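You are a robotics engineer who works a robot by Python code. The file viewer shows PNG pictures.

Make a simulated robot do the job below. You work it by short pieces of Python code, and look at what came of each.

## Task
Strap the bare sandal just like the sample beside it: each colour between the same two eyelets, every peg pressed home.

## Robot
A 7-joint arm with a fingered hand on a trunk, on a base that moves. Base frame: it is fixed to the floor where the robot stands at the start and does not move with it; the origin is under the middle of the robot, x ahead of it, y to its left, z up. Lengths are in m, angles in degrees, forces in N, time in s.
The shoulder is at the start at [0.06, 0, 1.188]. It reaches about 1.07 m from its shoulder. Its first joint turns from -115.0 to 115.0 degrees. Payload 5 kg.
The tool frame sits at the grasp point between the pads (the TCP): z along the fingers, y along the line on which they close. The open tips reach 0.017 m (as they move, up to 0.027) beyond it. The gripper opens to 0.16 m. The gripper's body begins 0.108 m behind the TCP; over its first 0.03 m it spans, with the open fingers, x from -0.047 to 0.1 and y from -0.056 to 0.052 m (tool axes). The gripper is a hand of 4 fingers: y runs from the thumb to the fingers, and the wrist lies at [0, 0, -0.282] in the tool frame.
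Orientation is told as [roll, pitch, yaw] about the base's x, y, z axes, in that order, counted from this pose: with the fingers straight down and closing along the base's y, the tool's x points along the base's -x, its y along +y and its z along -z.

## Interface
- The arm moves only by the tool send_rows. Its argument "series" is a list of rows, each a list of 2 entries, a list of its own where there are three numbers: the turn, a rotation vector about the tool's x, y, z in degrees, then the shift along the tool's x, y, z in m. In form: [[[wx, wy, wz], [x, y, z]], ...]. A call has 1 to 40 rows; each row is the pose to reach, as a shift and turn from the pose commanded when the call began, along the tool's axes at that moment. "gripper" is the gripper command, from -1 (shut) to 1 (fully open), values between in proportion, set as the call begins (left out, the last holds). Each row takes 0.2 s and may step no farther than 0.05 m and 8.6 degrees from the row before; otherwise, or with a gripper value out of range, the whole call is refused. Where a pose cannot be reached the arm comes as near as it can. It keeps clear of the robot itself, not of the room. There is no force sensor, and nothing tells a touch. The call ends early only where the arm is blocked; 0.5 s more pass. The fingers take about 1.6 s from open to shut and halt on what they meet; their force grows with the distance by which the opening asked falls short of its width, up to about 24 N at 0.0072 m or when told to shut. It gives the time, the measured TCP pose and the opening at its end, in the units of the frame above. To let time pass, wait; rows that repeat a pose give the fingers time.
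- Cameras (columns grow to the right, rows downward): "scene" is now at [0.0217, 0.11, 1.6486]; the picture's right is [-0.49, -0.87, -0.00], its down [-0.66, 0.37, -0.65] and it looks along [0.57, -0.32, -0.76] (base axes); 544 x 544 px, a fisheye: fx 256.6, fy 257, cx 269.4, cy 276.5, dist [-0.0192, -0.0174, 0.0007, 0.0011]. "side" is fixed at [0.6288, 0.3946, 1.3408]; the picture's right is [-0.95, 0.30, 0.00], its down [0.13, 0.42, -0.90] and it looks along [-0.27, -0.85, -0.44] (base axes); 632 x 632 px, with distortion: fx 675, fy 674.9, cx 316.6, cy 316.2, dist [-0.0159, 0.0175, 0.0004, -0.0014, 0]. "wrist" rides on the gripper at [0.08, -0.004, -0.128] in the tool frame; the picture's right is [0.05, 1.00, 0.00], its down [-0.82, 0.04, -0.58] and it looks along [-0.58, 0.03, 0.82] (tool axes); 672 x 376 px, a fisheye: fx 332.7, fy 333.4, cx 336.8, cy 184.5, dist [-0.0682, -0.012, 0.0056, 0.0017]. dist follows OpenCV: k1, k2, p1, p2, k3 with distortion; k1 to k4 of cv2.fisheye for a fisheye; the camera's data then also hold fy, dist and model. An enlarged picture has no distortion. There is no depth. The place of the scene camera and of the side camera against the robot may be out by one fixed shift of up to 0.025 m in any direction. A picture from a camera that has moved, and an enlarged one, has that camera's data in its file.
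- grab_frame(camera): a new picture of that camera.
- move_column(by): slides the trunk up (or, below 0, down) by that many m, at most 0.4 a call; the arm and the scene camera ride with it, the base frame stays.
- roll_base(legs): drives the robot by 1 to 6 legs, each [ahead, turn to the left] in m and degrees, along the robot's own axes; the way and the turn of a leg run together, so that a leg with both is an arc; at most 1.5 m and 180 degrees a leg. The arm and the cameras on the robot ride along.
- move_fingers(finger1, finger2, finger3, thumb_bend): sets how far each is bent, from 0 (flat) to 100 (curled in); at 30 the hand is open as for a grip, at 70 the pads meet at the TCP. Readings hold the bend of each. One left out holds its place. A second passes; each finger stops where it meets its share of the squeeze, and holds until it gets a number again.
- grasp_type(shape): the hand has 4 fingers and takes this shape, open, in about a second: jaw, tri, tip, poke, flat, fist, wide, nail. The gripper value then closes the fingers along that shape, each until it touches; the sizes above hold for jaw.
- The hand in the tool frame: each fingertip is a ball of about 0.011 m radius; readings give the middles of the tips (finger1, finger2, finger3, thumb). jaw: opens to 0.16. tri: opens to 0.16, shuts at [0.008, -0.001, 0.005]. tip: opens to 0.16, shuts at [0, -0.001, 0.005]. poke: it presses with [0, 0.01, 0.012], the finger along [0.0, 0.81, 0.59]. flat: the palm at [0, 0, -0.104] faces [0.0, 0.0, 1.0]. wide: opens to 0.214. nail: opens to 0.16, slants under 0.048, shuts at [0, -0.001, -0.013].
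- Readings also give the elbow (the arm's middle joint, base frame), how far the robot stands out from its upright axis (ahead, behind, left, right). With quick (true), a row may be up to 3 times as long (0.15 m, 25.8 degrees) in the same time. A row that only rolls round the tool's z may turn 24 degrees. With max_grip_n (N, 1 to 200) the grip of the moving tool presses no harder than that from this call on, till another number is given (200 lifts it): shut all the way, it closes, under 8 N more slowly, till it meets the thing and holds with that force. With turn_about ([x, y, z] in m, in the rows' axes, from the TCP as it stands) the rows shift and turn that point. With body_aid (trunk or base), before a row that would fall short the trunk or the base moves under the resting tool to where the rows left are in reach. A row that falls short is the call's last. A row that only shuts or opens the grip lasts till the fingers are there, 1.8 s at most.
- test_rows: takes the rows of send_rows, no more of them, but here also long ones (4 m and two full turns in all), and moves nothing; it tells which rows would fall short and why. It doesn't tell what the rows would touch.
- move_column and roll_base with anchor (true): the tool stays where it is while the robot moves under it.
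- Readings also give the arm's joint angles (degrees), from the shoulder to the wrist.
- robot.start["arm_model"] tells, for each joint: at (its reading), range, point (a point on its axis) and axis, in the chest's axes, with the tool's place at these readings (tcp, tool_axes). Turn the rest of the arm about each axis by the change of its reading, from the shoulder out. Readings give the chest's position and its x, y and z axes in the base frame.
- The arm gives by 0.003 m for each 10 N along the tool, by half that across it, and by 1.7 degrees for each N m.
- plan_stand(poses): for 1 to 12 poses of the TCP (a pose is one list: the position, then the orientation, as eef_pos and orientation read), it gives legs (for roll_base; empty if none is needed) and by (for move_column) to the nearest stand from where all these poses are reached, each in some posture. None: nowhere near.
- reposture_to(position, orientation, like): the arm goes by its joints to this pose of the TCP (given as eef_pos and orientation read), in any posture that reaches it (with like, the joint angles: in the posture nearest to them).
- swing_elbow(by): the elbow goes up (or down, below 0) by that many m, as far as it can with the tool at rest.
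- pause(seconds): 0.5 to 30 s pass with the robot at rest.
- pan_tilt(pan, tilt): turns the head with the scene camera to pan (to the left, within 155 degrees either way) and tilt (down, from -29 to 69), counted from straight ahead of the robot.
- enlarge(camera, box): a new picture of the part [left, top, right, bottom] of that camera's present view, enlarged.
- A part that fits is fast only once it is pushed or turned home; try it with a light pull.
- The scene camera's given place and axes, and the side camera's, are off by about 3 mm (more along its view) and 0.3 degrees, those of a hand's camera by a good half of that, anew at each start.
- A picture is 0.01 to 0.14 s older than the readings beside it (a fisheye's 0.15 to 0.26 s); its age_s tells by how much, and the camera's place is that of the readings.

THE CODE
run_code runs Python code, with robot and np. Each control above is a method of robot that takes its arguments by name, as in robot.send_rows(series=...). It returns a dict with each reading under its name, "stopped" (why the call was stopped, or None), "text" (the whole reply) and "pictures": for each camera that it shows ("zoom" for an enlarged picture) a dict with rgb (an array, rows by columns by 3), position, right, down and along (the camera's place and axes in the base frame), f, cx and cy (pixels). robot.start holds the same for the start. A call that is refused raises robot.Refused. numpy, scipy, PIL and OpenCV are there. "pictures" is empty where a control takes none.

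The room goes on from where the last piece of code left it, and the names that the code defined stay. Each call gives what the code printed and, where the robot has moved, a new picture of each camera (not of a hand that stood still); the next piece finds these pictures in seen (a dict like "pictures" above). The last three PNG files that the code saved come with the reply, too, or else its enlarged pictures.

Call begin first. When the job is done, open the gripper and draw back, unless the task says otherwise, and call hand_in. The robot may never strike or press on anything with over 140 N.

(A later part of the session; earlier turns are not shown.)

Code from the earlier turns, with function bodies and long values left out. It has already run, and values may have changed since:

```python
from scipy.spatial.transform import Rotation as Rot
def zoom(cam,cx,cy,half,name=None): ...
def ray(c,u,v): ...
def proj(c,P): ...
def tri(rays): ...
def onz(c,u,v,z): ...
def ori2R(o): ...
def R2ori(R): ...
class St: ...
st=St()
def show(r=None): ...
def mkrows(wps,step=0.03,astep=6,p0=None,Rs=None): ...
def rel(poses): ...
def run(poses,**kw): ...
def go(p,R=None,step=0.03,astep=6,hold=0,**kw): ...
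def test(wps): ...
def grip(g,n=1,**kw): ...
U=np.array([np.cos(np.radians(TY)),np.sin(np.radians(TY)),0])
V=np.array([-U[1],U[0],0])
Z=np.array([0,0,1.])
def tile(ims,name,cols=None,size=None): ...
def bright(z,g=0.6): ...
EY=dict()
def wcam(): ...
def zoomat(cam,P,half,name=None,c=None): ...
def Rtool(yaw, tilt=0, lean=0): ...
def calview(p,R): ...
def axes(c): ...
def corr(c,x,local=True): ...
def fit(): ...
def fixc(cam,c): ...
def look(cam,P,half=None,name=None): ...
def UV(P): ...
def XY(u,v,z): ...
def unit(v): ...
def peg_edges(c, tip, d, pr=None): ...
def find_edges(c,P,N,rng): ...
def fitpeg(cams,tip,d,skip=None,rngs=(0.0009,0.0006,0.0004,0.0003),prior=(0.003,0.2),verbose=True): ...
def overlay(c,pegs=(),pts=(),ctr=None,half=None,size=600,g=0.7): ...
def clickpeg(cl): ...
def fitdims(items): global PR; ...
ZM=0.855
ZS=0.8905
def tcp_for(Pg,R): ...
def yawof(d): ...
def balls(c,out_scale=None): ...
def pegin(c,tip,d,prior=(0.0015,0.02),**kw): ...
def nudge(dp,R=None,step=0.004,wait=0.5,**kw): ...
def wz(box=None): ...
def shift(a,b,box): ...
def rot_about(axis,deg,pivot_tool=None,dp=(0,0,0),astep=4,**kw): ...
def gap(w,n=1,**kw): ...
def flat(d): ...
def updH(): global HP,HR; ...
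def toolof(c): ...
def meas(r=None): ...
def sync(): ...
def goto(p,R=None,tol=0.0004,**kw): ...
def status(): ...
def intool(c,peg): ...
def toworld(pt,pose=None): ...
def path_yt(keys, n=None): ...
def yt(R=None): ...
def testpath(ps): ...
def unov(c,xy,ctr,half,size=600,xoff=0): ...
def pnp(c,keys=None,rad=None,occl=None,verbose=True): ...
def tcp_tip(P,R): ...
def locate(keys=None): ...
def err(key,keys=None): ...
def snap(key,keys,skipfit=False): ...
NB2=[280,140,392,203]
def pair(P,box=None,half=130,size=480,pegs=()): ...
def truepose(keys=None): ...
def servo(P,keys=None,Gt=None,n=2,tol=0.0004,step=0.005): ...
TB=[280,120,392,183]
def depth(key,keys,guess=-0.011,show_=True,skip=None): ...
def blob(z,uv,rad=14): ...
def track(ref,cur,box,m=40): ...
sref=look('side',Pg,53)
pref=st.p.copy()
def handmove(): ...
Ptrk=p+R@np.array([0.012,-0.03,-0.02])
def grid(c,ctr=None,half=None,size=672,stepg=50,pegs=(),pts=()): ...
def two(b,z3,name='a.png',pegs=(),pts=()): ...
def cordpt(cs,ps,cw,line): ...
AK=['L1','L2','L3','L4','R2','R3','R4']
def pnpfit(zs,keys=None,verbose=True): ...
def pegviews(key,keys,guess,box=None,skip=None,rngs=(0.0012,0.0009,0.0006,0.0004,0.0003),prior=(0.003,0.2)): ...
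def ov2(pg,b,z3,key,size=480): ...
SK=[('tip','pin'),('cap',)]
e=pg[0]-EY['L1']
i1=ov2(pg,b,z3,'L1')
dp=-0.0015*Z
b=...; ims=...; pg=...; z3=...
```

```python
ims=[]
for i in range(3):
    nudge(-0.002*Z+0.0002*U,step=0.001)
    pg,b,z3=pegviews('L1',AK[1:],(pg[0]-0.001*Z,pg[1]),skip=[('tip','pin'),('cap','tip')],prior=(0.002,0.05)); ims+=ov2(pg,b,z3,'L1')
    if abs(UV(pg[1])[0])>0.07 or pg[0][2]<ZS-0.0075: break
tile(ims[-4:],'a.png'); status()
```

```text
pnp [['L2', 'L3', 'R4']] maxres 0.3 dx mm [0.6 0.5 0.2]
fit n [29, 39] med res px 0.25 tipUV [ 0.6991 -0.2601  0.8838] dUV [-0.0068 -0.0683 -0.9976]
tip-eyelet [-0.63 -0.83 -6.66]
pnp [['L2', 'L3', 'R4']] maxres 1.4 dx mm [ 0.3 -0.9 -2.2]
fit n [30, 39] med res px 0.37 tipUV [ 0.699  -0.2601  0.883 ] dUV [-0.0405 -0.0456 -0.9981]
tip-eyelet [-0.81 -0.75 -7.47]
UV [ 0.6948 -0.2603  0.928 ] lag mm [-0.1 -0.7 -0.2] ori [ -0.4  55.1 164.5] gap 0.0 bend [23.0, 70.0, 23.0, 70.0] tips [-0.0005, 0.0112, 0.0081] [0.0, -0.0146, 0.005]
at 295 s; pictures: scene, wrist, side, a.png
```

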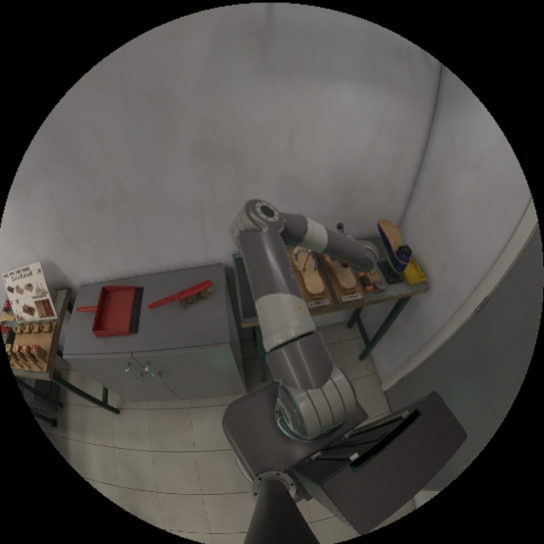

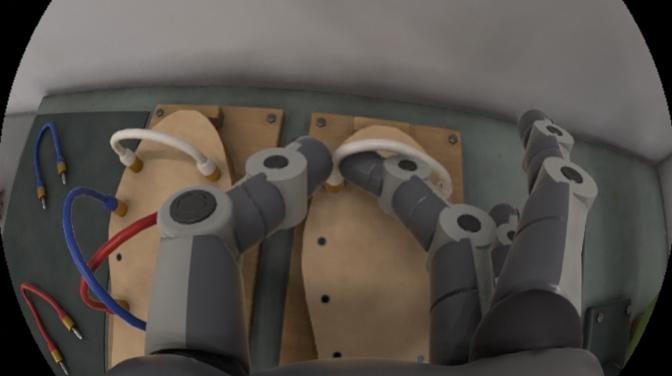

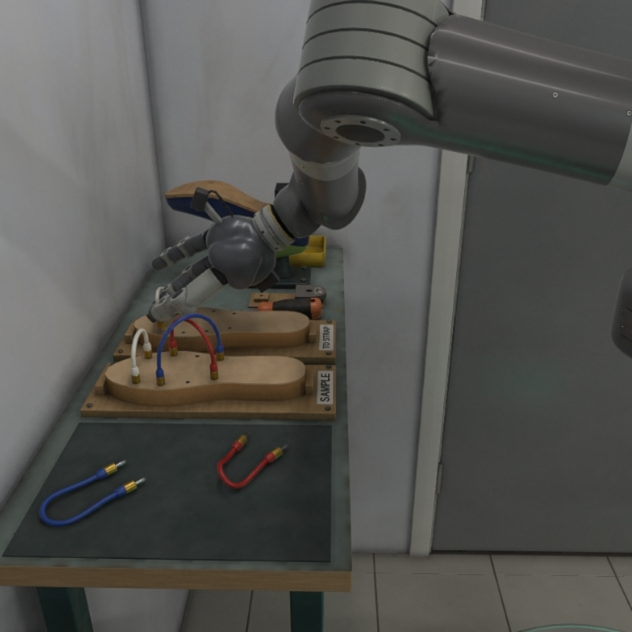

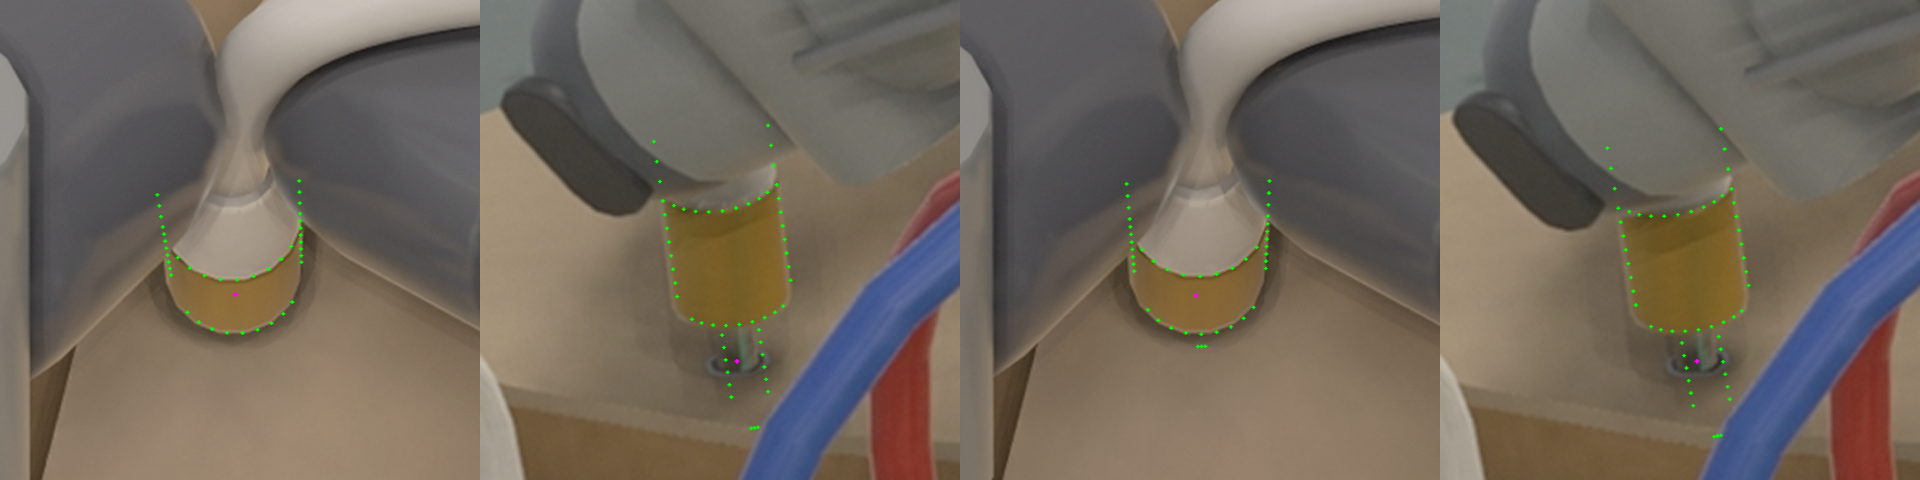

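```python
nudge(0.001*Z); gap(0.015,max_grip_n=200); i0=bright(wz(TB))
(p,R),x=truepose(AK[1:]); st.off=st.p-p
Rq=Rtool(163,-45); F=flat(Rq[:,2]); Pg=EY['L1']+0.0215*Z
go(tcp_for(Pg+0.004*Z,Rq)+st.off,Rq,step=0.003,astep=2); st.last=robot.pause(seconds=0.5)
x=servo(Pg,AK[1:],n=2,tol=0.0006); i1=bright(wz(TB))
grip(-1,1); st.last=robot.pause(seconds=1.0); status(); i2=bright(wz(TB)); print(st.last['fingertips'])
r=robot.move_fingers(finger1=0,finger3=0); st.last=robot.pause(seconds=1.0); status(); print(st.last['fingertips'],st.last['shape']); i3=bright(wz(TB))
tile([i0,i1,i2,i3],'a.png',size=480)
```

```text
pnp [['L2', 'L3', 'R4']] maxres 1.4 dx mm [ 0.3 -0.2 -1.9]
pnp [['L2', 'L3', 'L4', 'R4']] maxres 0.4 dx mm [ 0.6 -0.5 -0.9]
servo err [ 0.48  0.62 -4.12]
pnp [['L2', 'L3', 'L4', 'R4']] maxres 0.5 dx mm [-0.5  0.4  0.7]
servo err [ 0.25 -0.29  0.4 ]
UV [ 0.6969 -0.2603  0.9151] lag mm [ 0.2  1.4 -0.1] ori [ -0.2  45.  162.7] gap 0.0068 bend [27.0, 69.0, 24.0, 69.0] tips [-0.0002, 0.014, 0.0065] [0.0003, -0.0129, 0.003]
[[0.0302, 0.095, 0.0055], [-0.0002, 0.014, 0.0065], [-0.0302, 0.098, 0.0029], [0.0003, -0.0129, 0.003]]
UV [ 0.6969 -0.2603  0.9151] lag mm [ 0.2  1.4 -0.1] ori [ -0.2  45.  162.7] gap 0.125 bend [2.0, 69.0, 0.0, 69.0] tips [-0.0002, 0.014, 0.0065] [0.0003, -0.0129, 0.003]
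[[0.03, 0.1226, -0.0131], [-0.0002, 0.014, 0.0065], [-0.0297, 0.1258, -0.0159], [0.0003, -0.0129, 0.003]] fingers
at 305 s; pictures: scene, wrist, side, a.png
```

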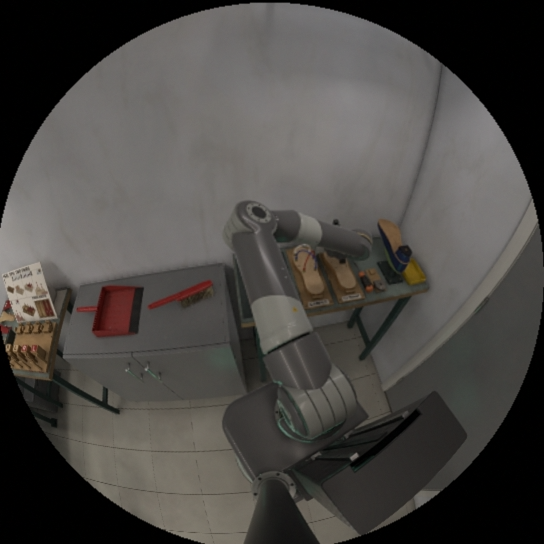

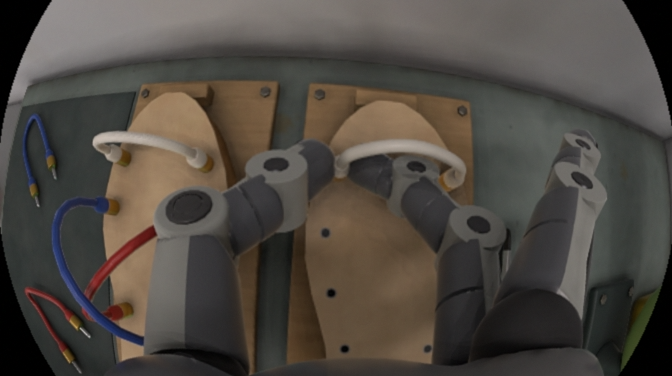

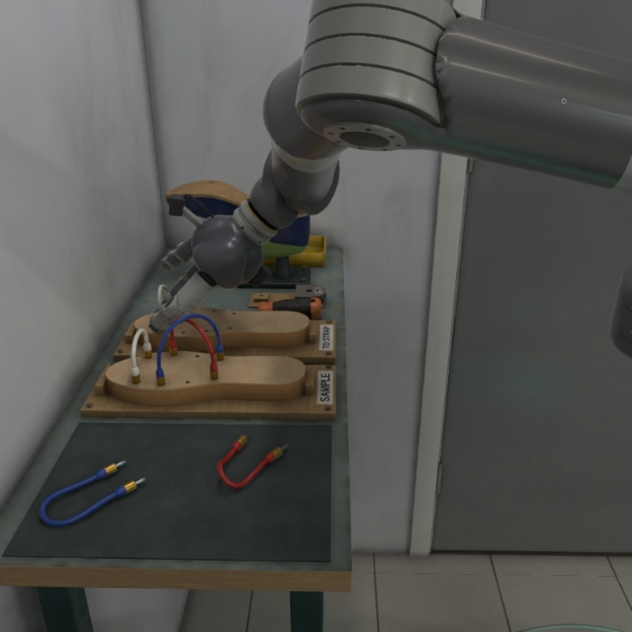

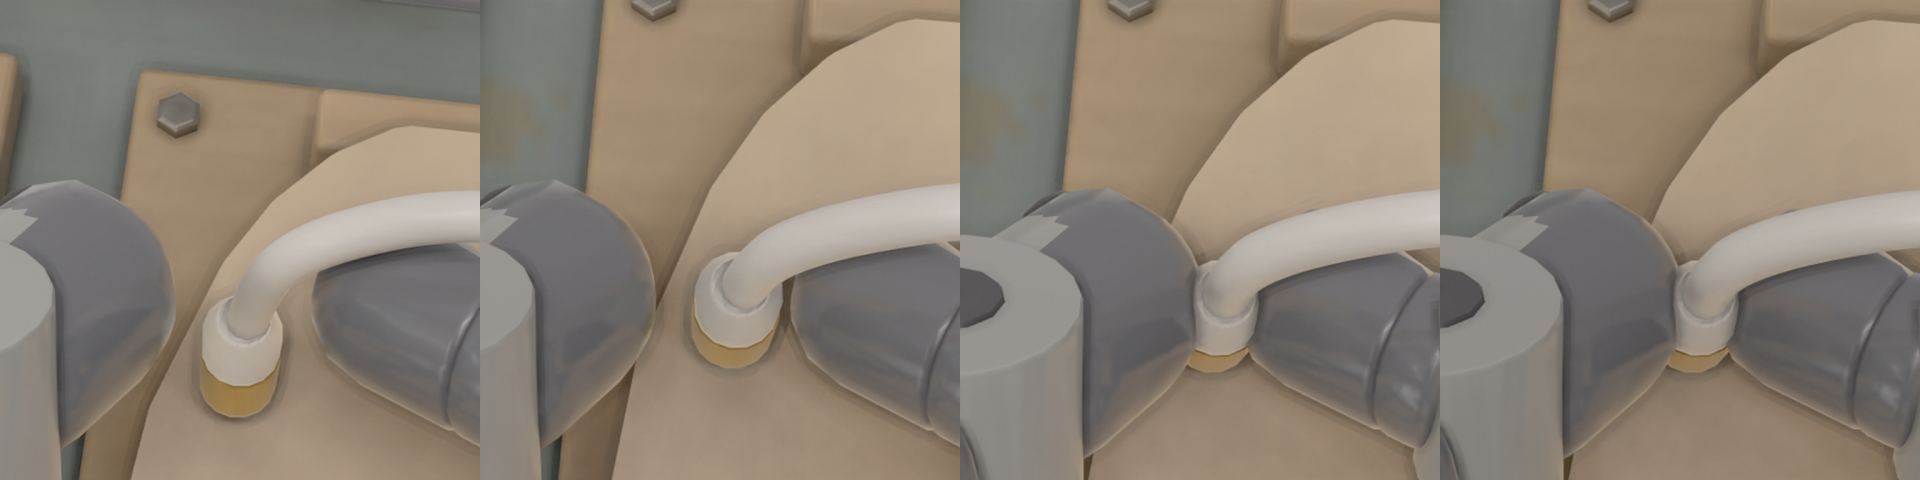

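```python
def press(travel,bias=0.25,maxlag=0.0108,trk=(0.013,-0.045,-0.05),first=0.005):
    global sref,pref,Ptrk
    p,R=meas(); Ptrk=p+R@np.array(trk); sref=look('side',Pg,53); pref=st.p.copy(); F=flat(R[:,2])
    ims=[overlay(sref,pts=[Ptrk],size=480)]; cmd=0; prev=0; lag=0
    for i in range(16):
        s=first if i==0 else 0.0015
        want=bias*max(0,lag+s*0.7); have=(st.p-pref)@F
        r=nudge(-s*Z+(want-have)*F,step=0.001); cmd+=s
        if r['stopped']: print('stopped'); break
        m=handmove(); z=-m[1]/1000; lag=cmd-z
        if z>travel and (z-prev>0.002 or lag>0.0065): print('seated? lag',round(lag*1000,1)); break
        if lag>maxlag: print('lag limit'); break
        prev=z
    ims.append(bright(wz(TB))); tile(ims,'b.png',size=480)
    return lag
lag=press(0.0062)
```

```text
cmd mm [ 0.9  0.  -5. ] seen (u,z) mm [ 0.64 -1.43] 0.99 ori [-0.2, 45.3, 162.6] gap 0.125
cmd mm [ 1.2  0.  -6.5] seen (u,z) mm [ 0.65 -2.09] 0.98 ori [-0.2, 45.4, 162.8] gap 0.125
cmd mm [ 1.4  0.  -8. ] seen (u,z) mm [ 0.8 -3. ] 0.98 ori [-0.1, 45.6, 162.7] gap 0.1249
cmd mm [ 1.5  0.1 -9.5] seen (u,z) mm [ 0.83 -3.24] 0.98 ori [0.0, 45.6, 162.7] gap 0.1249
cmd mm [  1.8   0.1 -11. ] seen (u,z) mm [ 0.67 -3.9 ] 0.98 ori [-0.1, 45.7, 162.6] gap 0.125
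cmd mm [  2.    0.1 -12.5] seen (u,z) mm [ 0.69 -7.61] 0.97 ori [-0.2, 45.4, 162.7] gap 0.1249
seated? lag 4.9
at 312 s; pictures: scene, wrist, side, b.png
```

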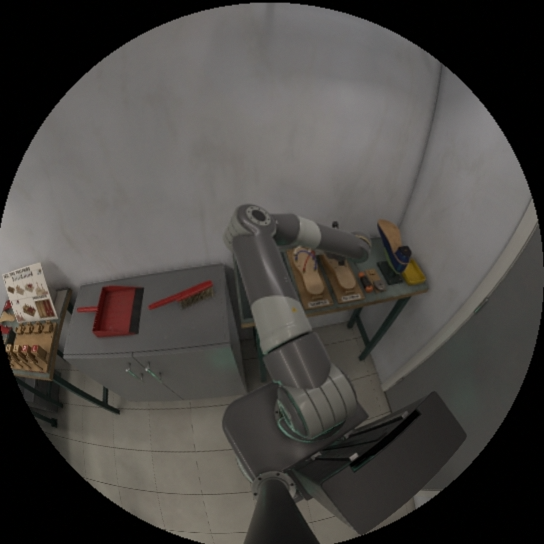

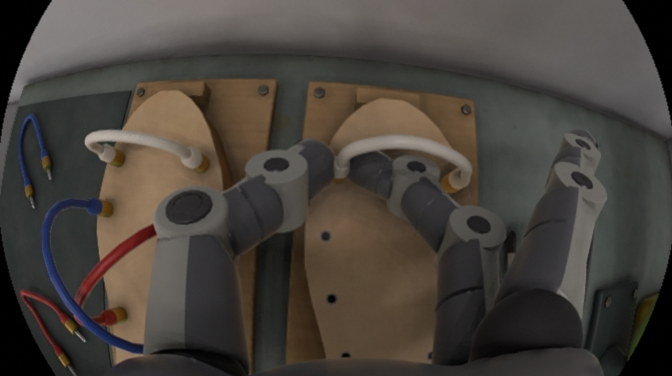

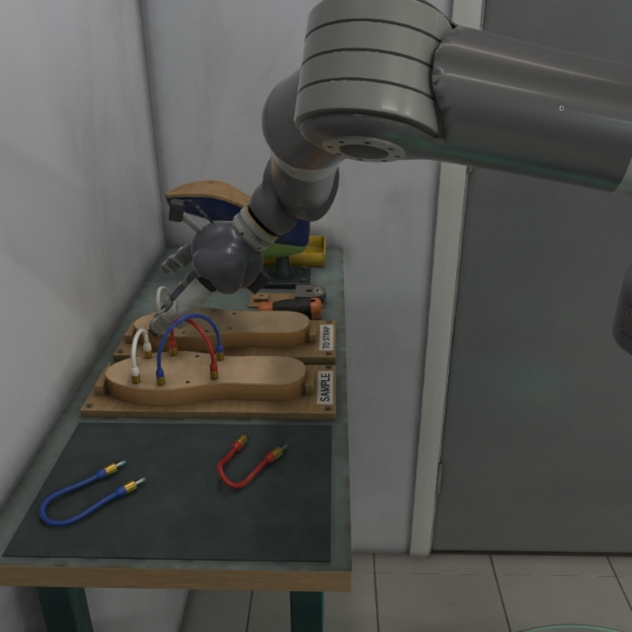

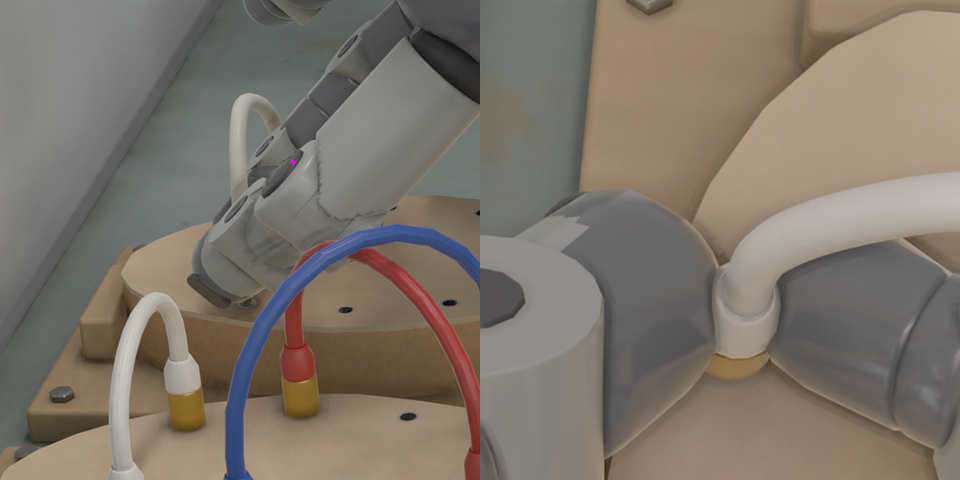

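```python
def unload(lag,bias=0.25):
    F=flat(st.R[:,2]); nudge(lag*Z-bias*lag*F,step=0.002)
unload(lag)
r=robot.move_fingers(finger2=66,thumb_bend=66); st.last=robot.pause(seconds=0.5); status(); i0=bright(wz(TB))
nudge(-0.026*F+0.008*Z,step=0.005); nudge(0.025*Z-0.01*V,step=0.008)
pA,ims=depth('L1',AK[1:],guess=-0.013); tile([i0]+ims,'a.png',size=480)
```

```text
UV [ 0.6972 -0.259   0.9066] lag mm [0.7 0.1 0.8] ori [ -0.6  45.1 162.5] gap 0.1351 bend [0.0, 67.0, 0.0, 65.0] tips [-0.0001, 0.0181, 0.0049] [0.0001, -0.0206, 0.0025]
pnp [['L2', 'L3', 'L4', 'R3', 'R4']] maxres 0.6 dx mm [ 1.  -0.1 -1.1]
fit n [39, 40] med res px 0.25 tipUV [ 0.6993 -0.2588  0.877 ] dUV [-0.0148  0.0286 -0.9995]
tip-eyelet [ -0.484    0.4688 -13.425 ]
at 320 s; pictures: scene, wrist, side, a.png
```

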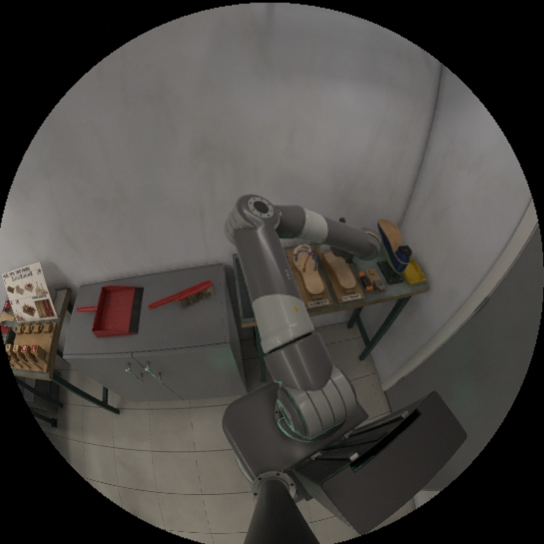

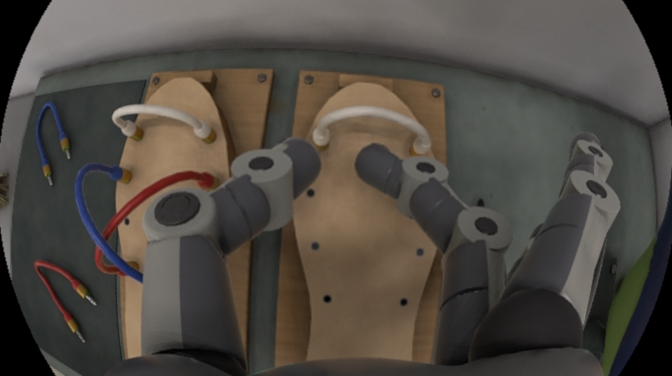

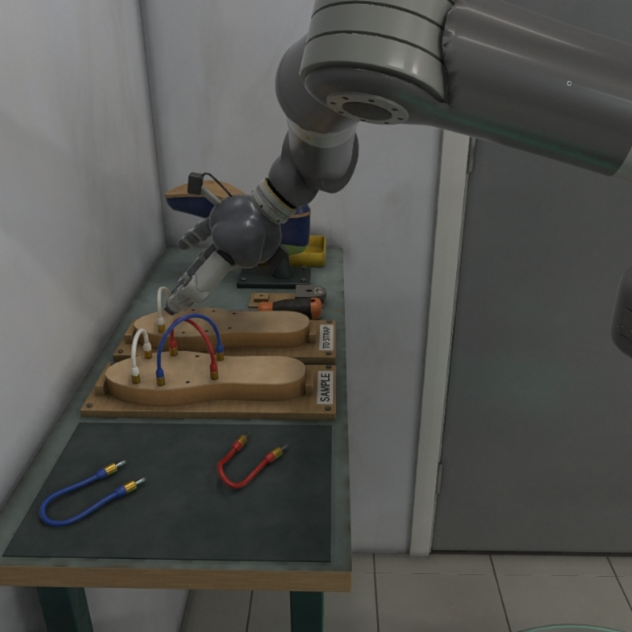

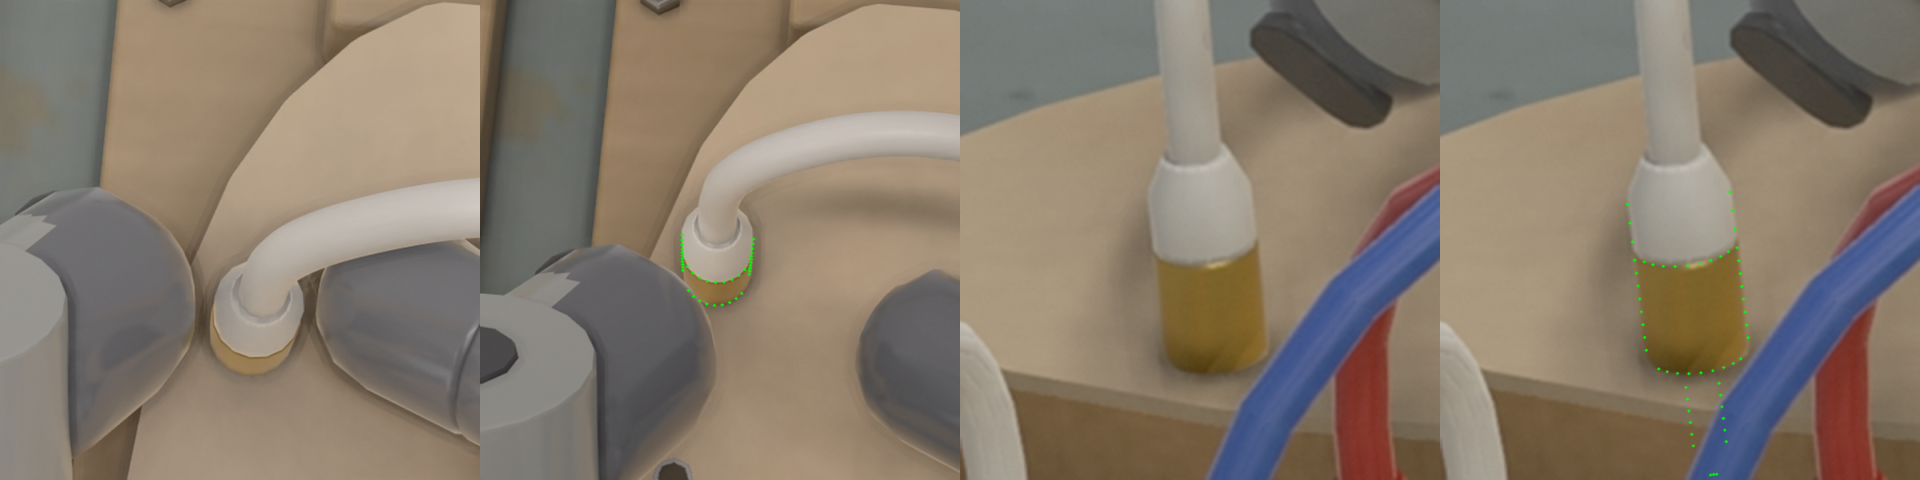

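```python
sync()
ps=path_yt([(st.p,*yt()),(XY(0.63,-0.27,1.04),160,-40),(XY(0.56,-0.12,1.07),100,-10),(XY(0.53,-0.01,1.03),45,0)])
if testpath(ps):
    run(ps); r=robot.grasp_type(shape='nail'); st.last=r; gap(0.06)
    goto(XY(0.535,-0.015,0.96),Rtool(45,-10),step=0.02); status(); print(st.last['elbow'],st.last['joint angles'])
    Pc=XY(0.545,-0.005,0.86); b=look('wrist',Pc,90); z3=look('side',Pc,53); two(b,z3)
```

```text
every row is in reach
fingertips at the last pose, as now bent (base frame): [[0.385, -0.115, 1.045], [0.482, -0.169, 1.022], [0.427, -0.072, 1.045], [0.509, -0.196, 1.025]]
UV [ 0.5356 -0.0144  0.9592] lag mm [-0.6 -0.6  0.8] ori [-0.2 10.  44.9] gap 0.0598 bend [2.0, 57.0, 1.0, 42.0] tips [0.0005, 0.0401, -0.0033] [0.0003, -0.0428, -0.0056]
[0.3896, 0.2021, 1.1394] [-37.1, 97.1, -102.9, 112.2, 40.1, 123.6, 106.2]
at 334 s; pictures: scene, wrist, side, a.png
```

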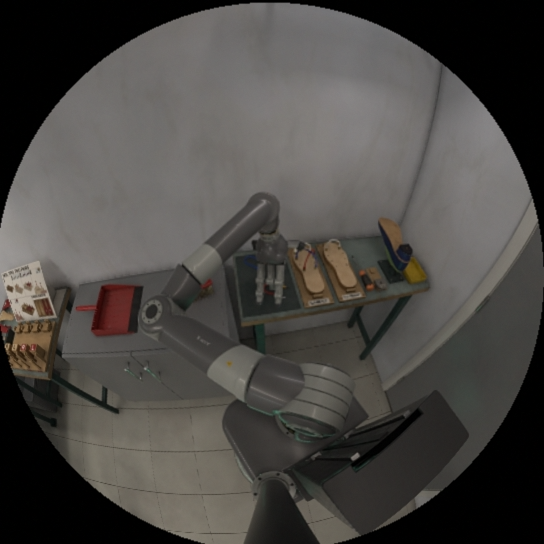

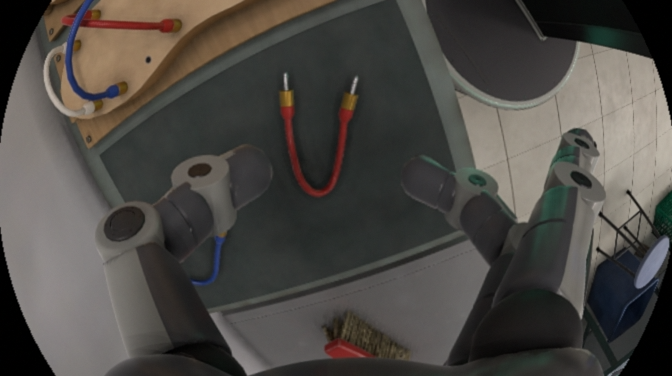

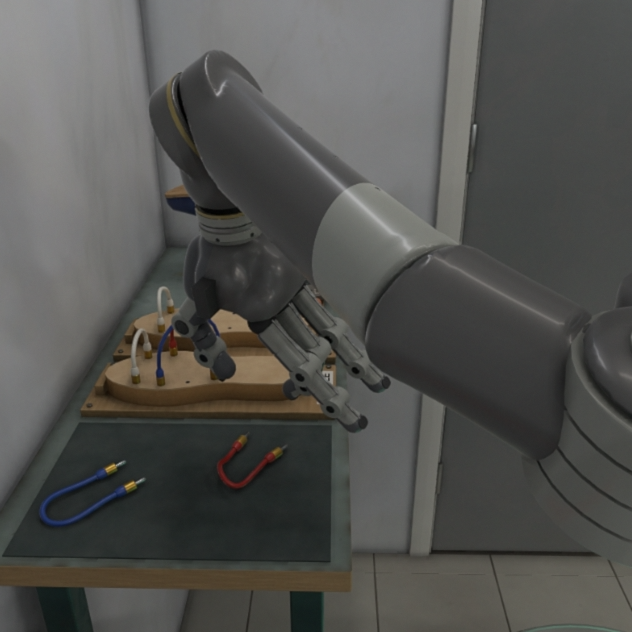

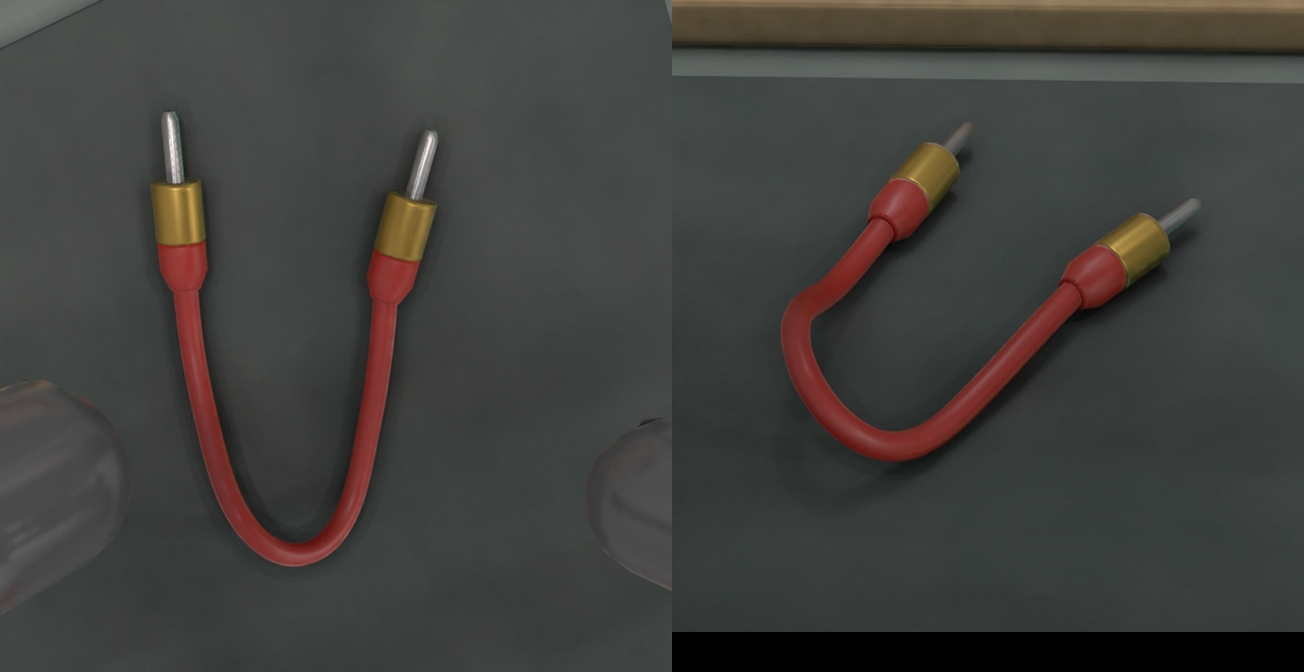

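```python
t,d=clickpeg([(b,(169,113),(187,289)),(z3,(968-672,125),(882-672,225))]); rA=fitpeg([b,z3],t,d)
t,d=clickpeg([(b,(432,131),(384,300)),(z3,(1198-672,202),(1071-672,292))]); rB=fitpeg([b,z3],t,d)
r=robot.swing_elbow(by=0.2); st.last=r; print(r['elbow'],r['joint angles'])
gap(0.02)
def nailpose(pg,opt,tilt,s):
    d=flat(pg[1]); R=Rtool(yawof(d),tilt) if opt==2 else Rtool(yawof(d)+180,-tilt)
    P=pg[0]-(0.013+s)*pg[1]; P[2]=ZM
    return P-R@np.array([0,-0.0013,-0.0015]),R     # nail bottoms on the mat
Pt,Rp=nailpose(rB,1,0,0.010); print(UV(Pt),yt(Rp))
goto(Pt+0.016*Z,Rp,step=0.01); status(); print(st.last['elbow'])
Pst=rB[0]-0.023*rB[1]
b=wz(NB2); z3=look('side',Pst,53); two(b,z3,pegs=[rA,rB])
```

```text
click len 0.0349 [0.0007 0.0007 0.0005 0.0005]
fit n [56, 25] med res px 0.24 tipUV [ 0.5565 -0.0626  0.8609] dUV [-0.3638 -0.9313 -0.0168]
click len 0.0352 [0.001  0.001  0.0009 0.0009]
fit n [37, 53] med res px 0.29 tipUV [ 0.5088 -0.0405  0.8593] dUV [-0.6228 -0.7823  0.0111]
[0.3596, 0.1872, 1.3403] [-38.1, 63.7, -80.6, 112.1, 35.3, 81.1, 136.7]
[ 0.5221 -0.0217  0.8535] (np.float64(32.47529364954677), np.float64(0.0))
UV [ 0.5228 -0.0225  0.8688] lag mm [-0.7  0.9  0.7] ori [-0.2 -0.1 32.5] gap 0.0199 bend [2.0, 71.0, 5.0, 55.0] tips [0.0002, 0.0202, -0.0117] [0.0004, -0.0232, -0.0139]
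[0.3895, 0.1576, 1.3089]
at 342 s; pictures: scene, wrist, side, a.png
```

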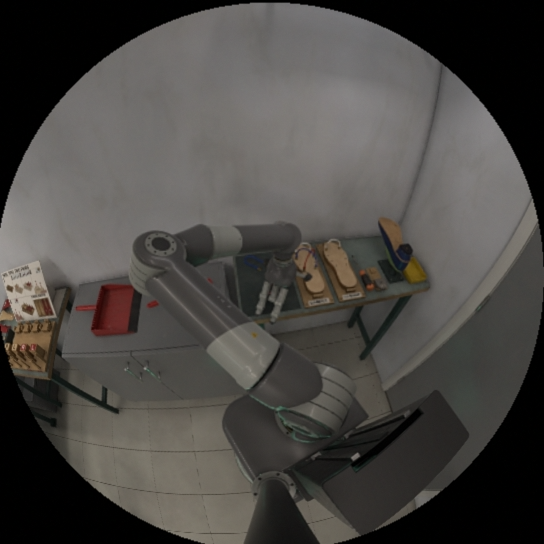

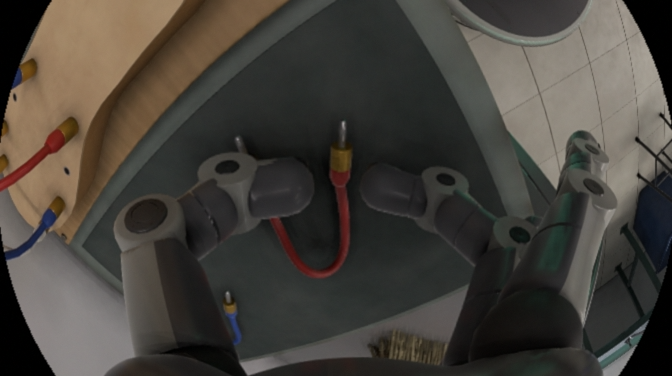

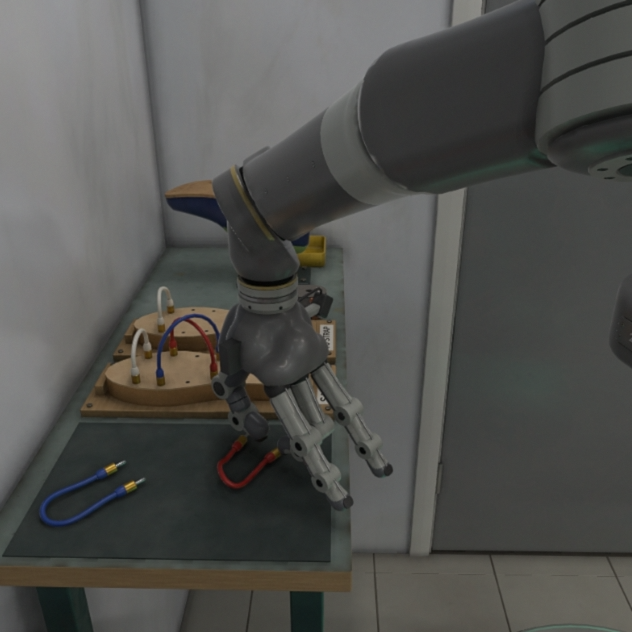

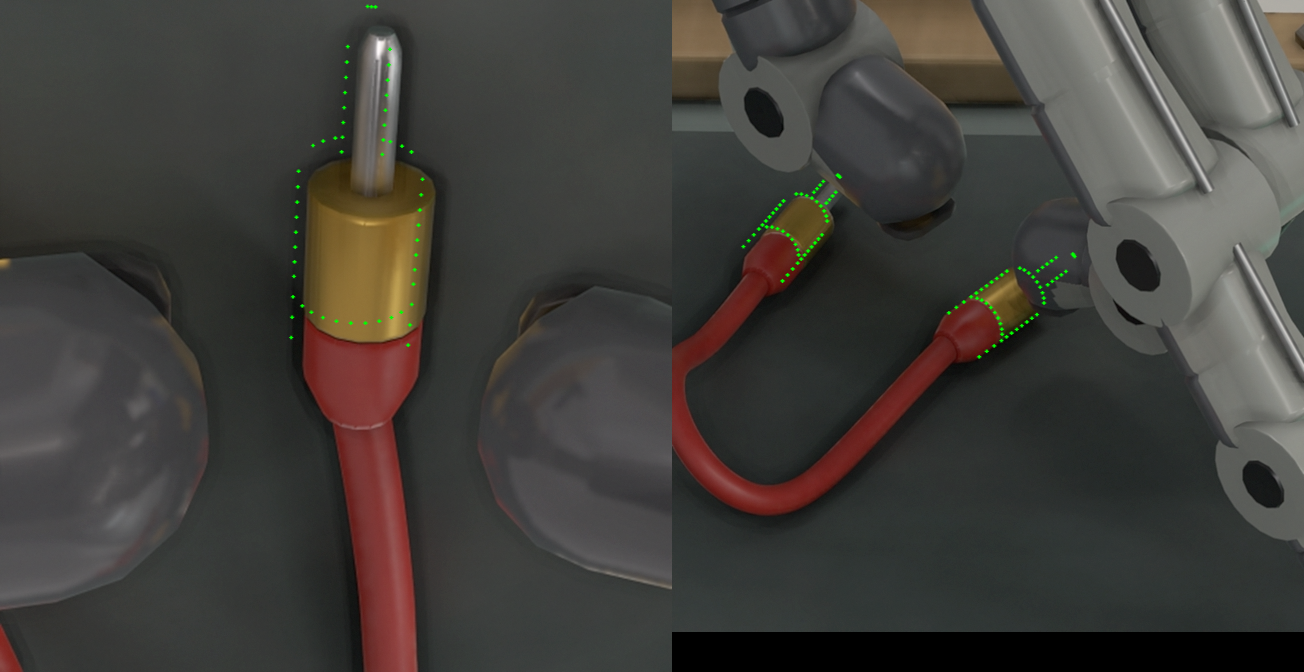

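```python
nudge(0.0015*st.R[:,1]-0.011*Z,step=0.003); status()
for i in range(4):
    nudge(-0.0015*Z); status()
i0=bright(wz(NB2))
grip(-1,1,max_grip_n=5); st.last=robot.pause(seconds=0.5); status(); i1=bright(wz(NB2))
nudge(0.012*Z,step=0.004); status(); i2=bright(wz(NB2)); z3=look('side',Pst,53)
tile([i0,i1,i2,bright(z3)],'a.png',size=480)
```

```text
UV [ 0.5221 -0.0217  0.8574] lag mm [-1.1  0.9  1.1] ori [-0.1 -0.1 32.5] gap 0.0199 bend [2.0, 71.0, 5.0, 55.0] tips [0.0002, 0.0202, -0.0117] [0.0004, -0.0232, -0.0139]
UV [ 0.5212 -0.0207  0.8571] lag mm [-0.2 -0.  -0.1] ori [-0.3  0.  32.7] gap 0.0199 bend [2.0, 71.0, 5.0, 55.0] tips [0.0002, 0.0202, -0.0117] [0.0004, -0.0232, -0.0139]
UV [ 0.522  -0.0215  0.8573] lag mm [-1.   0.8 -1.8] ori [-0.4 -0.  32.5] gap 0.0199 bend [2.0, 71.0, 5.0, 56.0] tips [0.0002, 0.0202, -0.0117] [0.0004, -0.0232, -0.0139]
UV [ 0.52   -0.021   0.8573] lag mm [ 1.   0.3 -3.3] ori [-0.7 -0.1 32.6] gap 0.0194 bend [2.0, 71.0, 5.0, 56.0] tips [0.0002, 0.0202, -0.0117] [0.0004, -0.0232, -0.0139]
UV [ 0.5223 -0.0216  0.8555] lag mm [-1.3  0.9 -3. ] ori [-0.8 -0.  32.5] gap 0.0201 bend [2.0, 71.0, 5.0, 55.0] tips [0.0002, 0.0202, -0.0117] [0.0004, -0.0232, -0.0139]
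UV [ 0.5206 -0.021   0.8535] lag mm [ 0.4  0.3 -1. ] ori [ 0.2 -0.1 32.6] gap 0.0024 bend [17.0, 74.0, 12.0, 86.0] tips [-0.0004, 0.0106, -0.0112] [0.0004, -0.0154, -0.0133]
UV [ 0.5207 -0.0219  0.8644] lag mm [0.2 1.2 0.1] ori [-0.3  0.  32.6] gap 0.0024 bend [23.0, 74.0, 16.0, 86.0] tips [-0.0004, 0.0106, -0.0112] [0.0004, -0.0154, -0.0133]
at 351 s; pictures: scene, wrist, side, a.png
```

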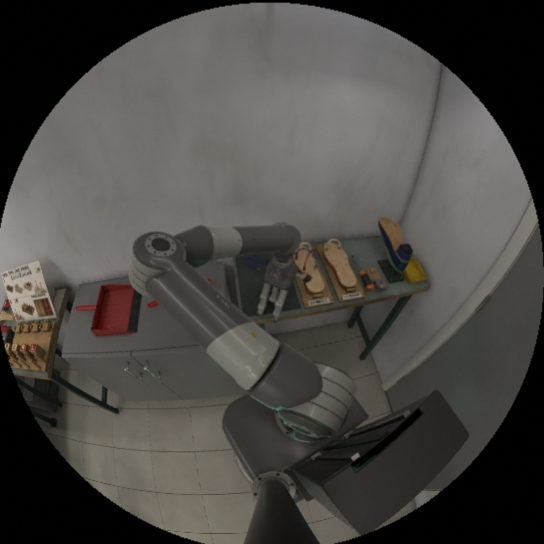

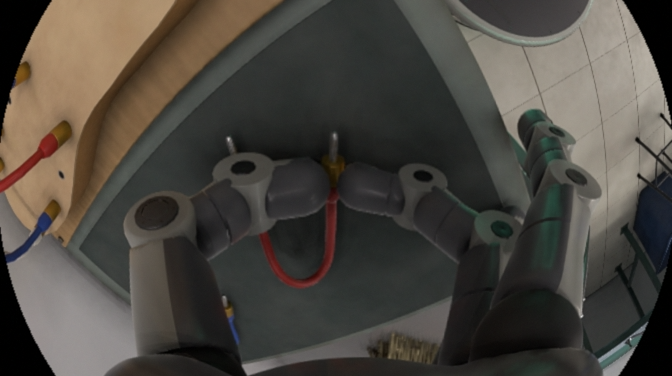

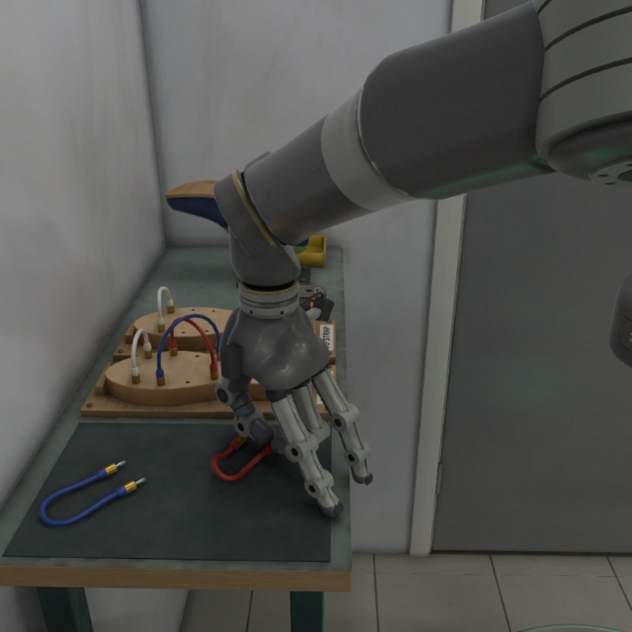

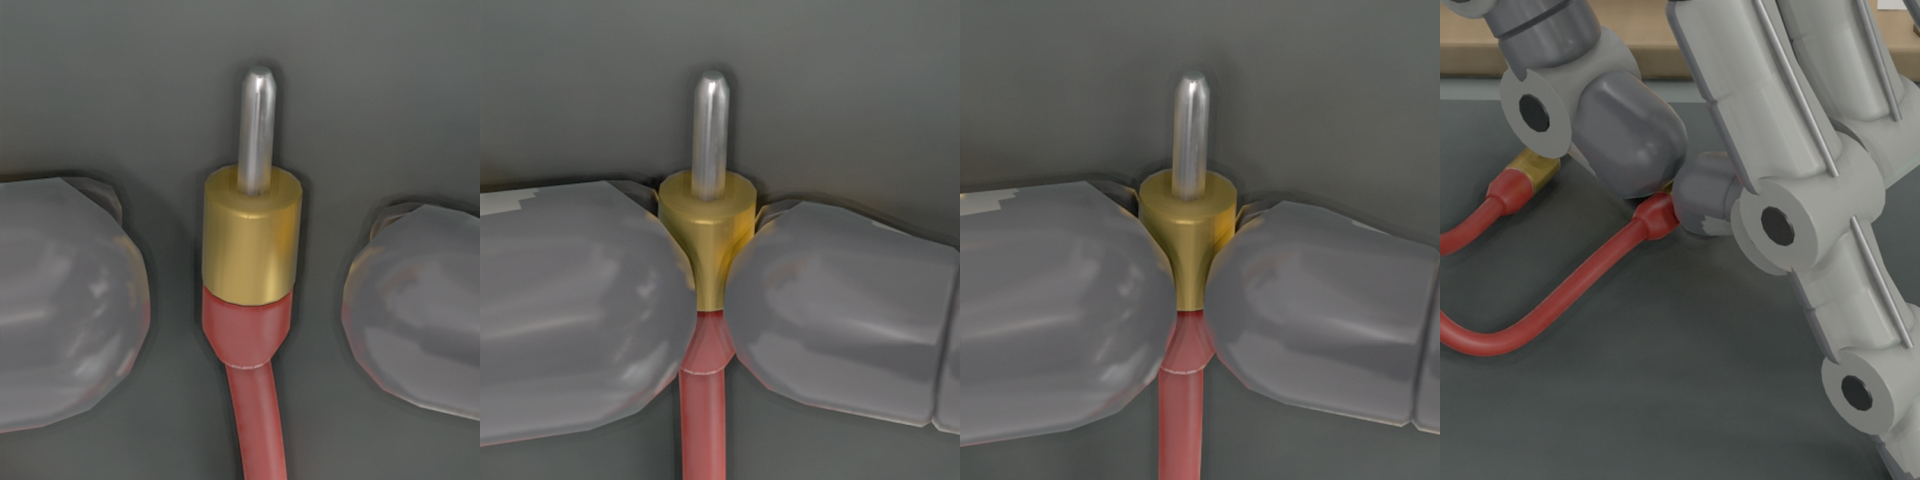

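```python
nudge(0.05*Z+0.02*V,step=0.008,wait=0); 
ps=path_yt([(st.p,*yt()),(XY(0.54,0.04,0.96),45,0),(XY(0.55,0.05,0.96),266,0)])
if testpath(ps):
    run(ps); st.last=robot.pause(seconds=0.5); status(); print(st.last['elbow'],st.last['joint angles'])
    z3=look('side',meas()[0]-0.03*Z,80); tile([bright(wz(NB2)),bright(z3)],'a.png',size=632)
```

```text
would fall short: row 31, 32, 33, 34, 35, 36, 37, 38 (row 31: joint 6, 7 at its end (1 is at the shoulder); short by 0.002 m and 95.0 degrees; another posture of the arm reaches the last pose; with body_aid the robot looks for a place from which the rows are in reach)
fingertips at the last pose, as now bent (base frame): [[0.634, -0.109, 0.957], [0.543, -0.133, 0.971], [0.637, -0.169, 0.959], [0.517, -0.131, 0.973]]
at 353 s; pictures: scene, wrist, side
```

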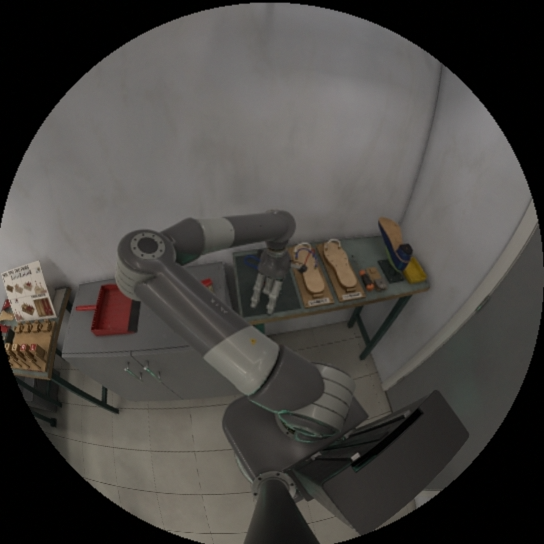

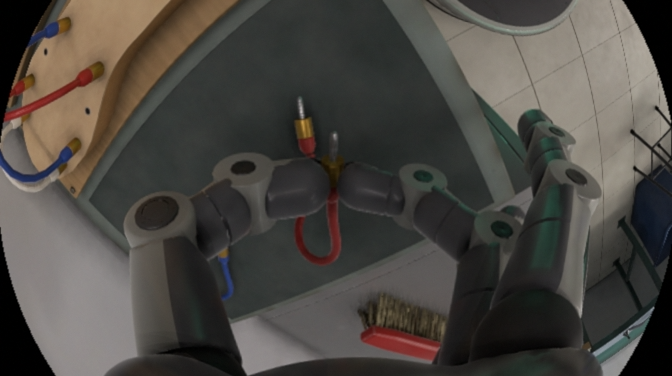

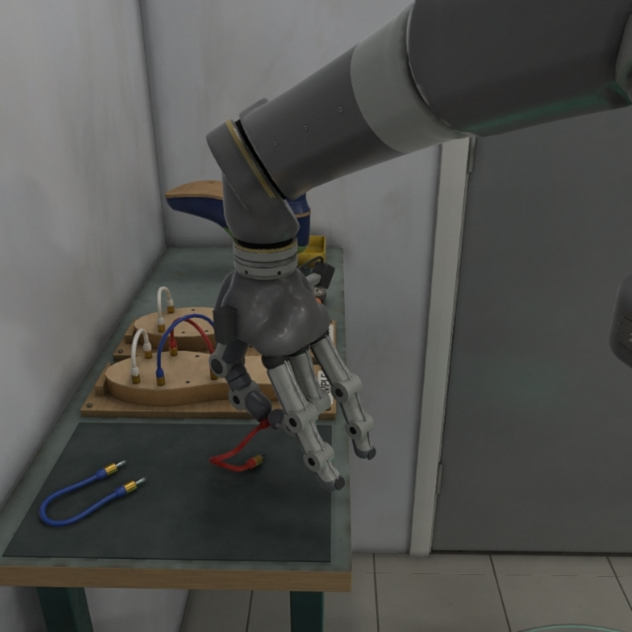

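```python
def run(poses,**kw):
    r=None; i=0
    while i<len(poses):
        j=i
        while j<len(poses) and j-i<40 and np.degrees(np.linalg.norm(Rot.from_matrix(st.R.T@poses[j][1]).as_rotvec()))<150: j+=1
        ch=poses[i:j]; i=j
        r=robot.send_rows(series=rel(ch),**kw); st.last=r
        if r['stopped']:
            print('STOPPED',r['text']); sync(); return r
        st.p,st.R=ch[-1]
    return r
ps=path_yt([(st.p,*yt()),(XY(0.54,0.04,0.965),45,0),(XY(0.545,0.045,0.965),150,0)])
if testpath(ps):
    run(ps); print(st.last['elbow'],st.last['joint angles'])
    ps=path_yt([(st.p,*yt()),(XY(0.55,0.05,0.965),266,0)])
    if testpath(ps):
        run(ps); st.last=robot.pause(seconds=0.5); status(); print(st.last['elbow'],st.last['joint angles'])
z3=look('side',meas()[0]-0.03*Z,80); tile([bright(wz(NB2)),bright(z3)],'a.png',size=632)
```

```text
every row is in reach
fingertips at the last pose, as now bent (base frame): [[0.504, -0.236, 0.962], [0.522, -0.144, 0.976], [0.448, -0.212, 0.964], [0.535, -0.121, 0.978]]
[0.2949, 0.095, 1.4719] [-29.3, 37.2, -56.3, 114.2, 24.7, 58.9, 55.1]
every row is in reach
fingertips at the last pose, as now bent (base frame): [[0.634, -0.109, 0.962], [0.543, -0.133, 0.976], [0.637, -0.169, 0.964], [0.517, -0.131, 0.978]]
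UV [0.5507 0.0513 0.9651] lag mm [-2.7 -0.6 -0. ] ori [ -0.   -0.1 -93.9] gap 0.0008 bend [23.0, 74.0, 16.0, 86.0] tips [0.0003, 0.0101, -0.0112] [0.0001, -0.0147, -0.0147]
[0.2691, 0.0045, 1.5072] [-6.7, 27.2, -26.4, 113.0, 3.6, 50.8, -39.1]
at 366 s; pictures: scene, wrist, side, a.png
```

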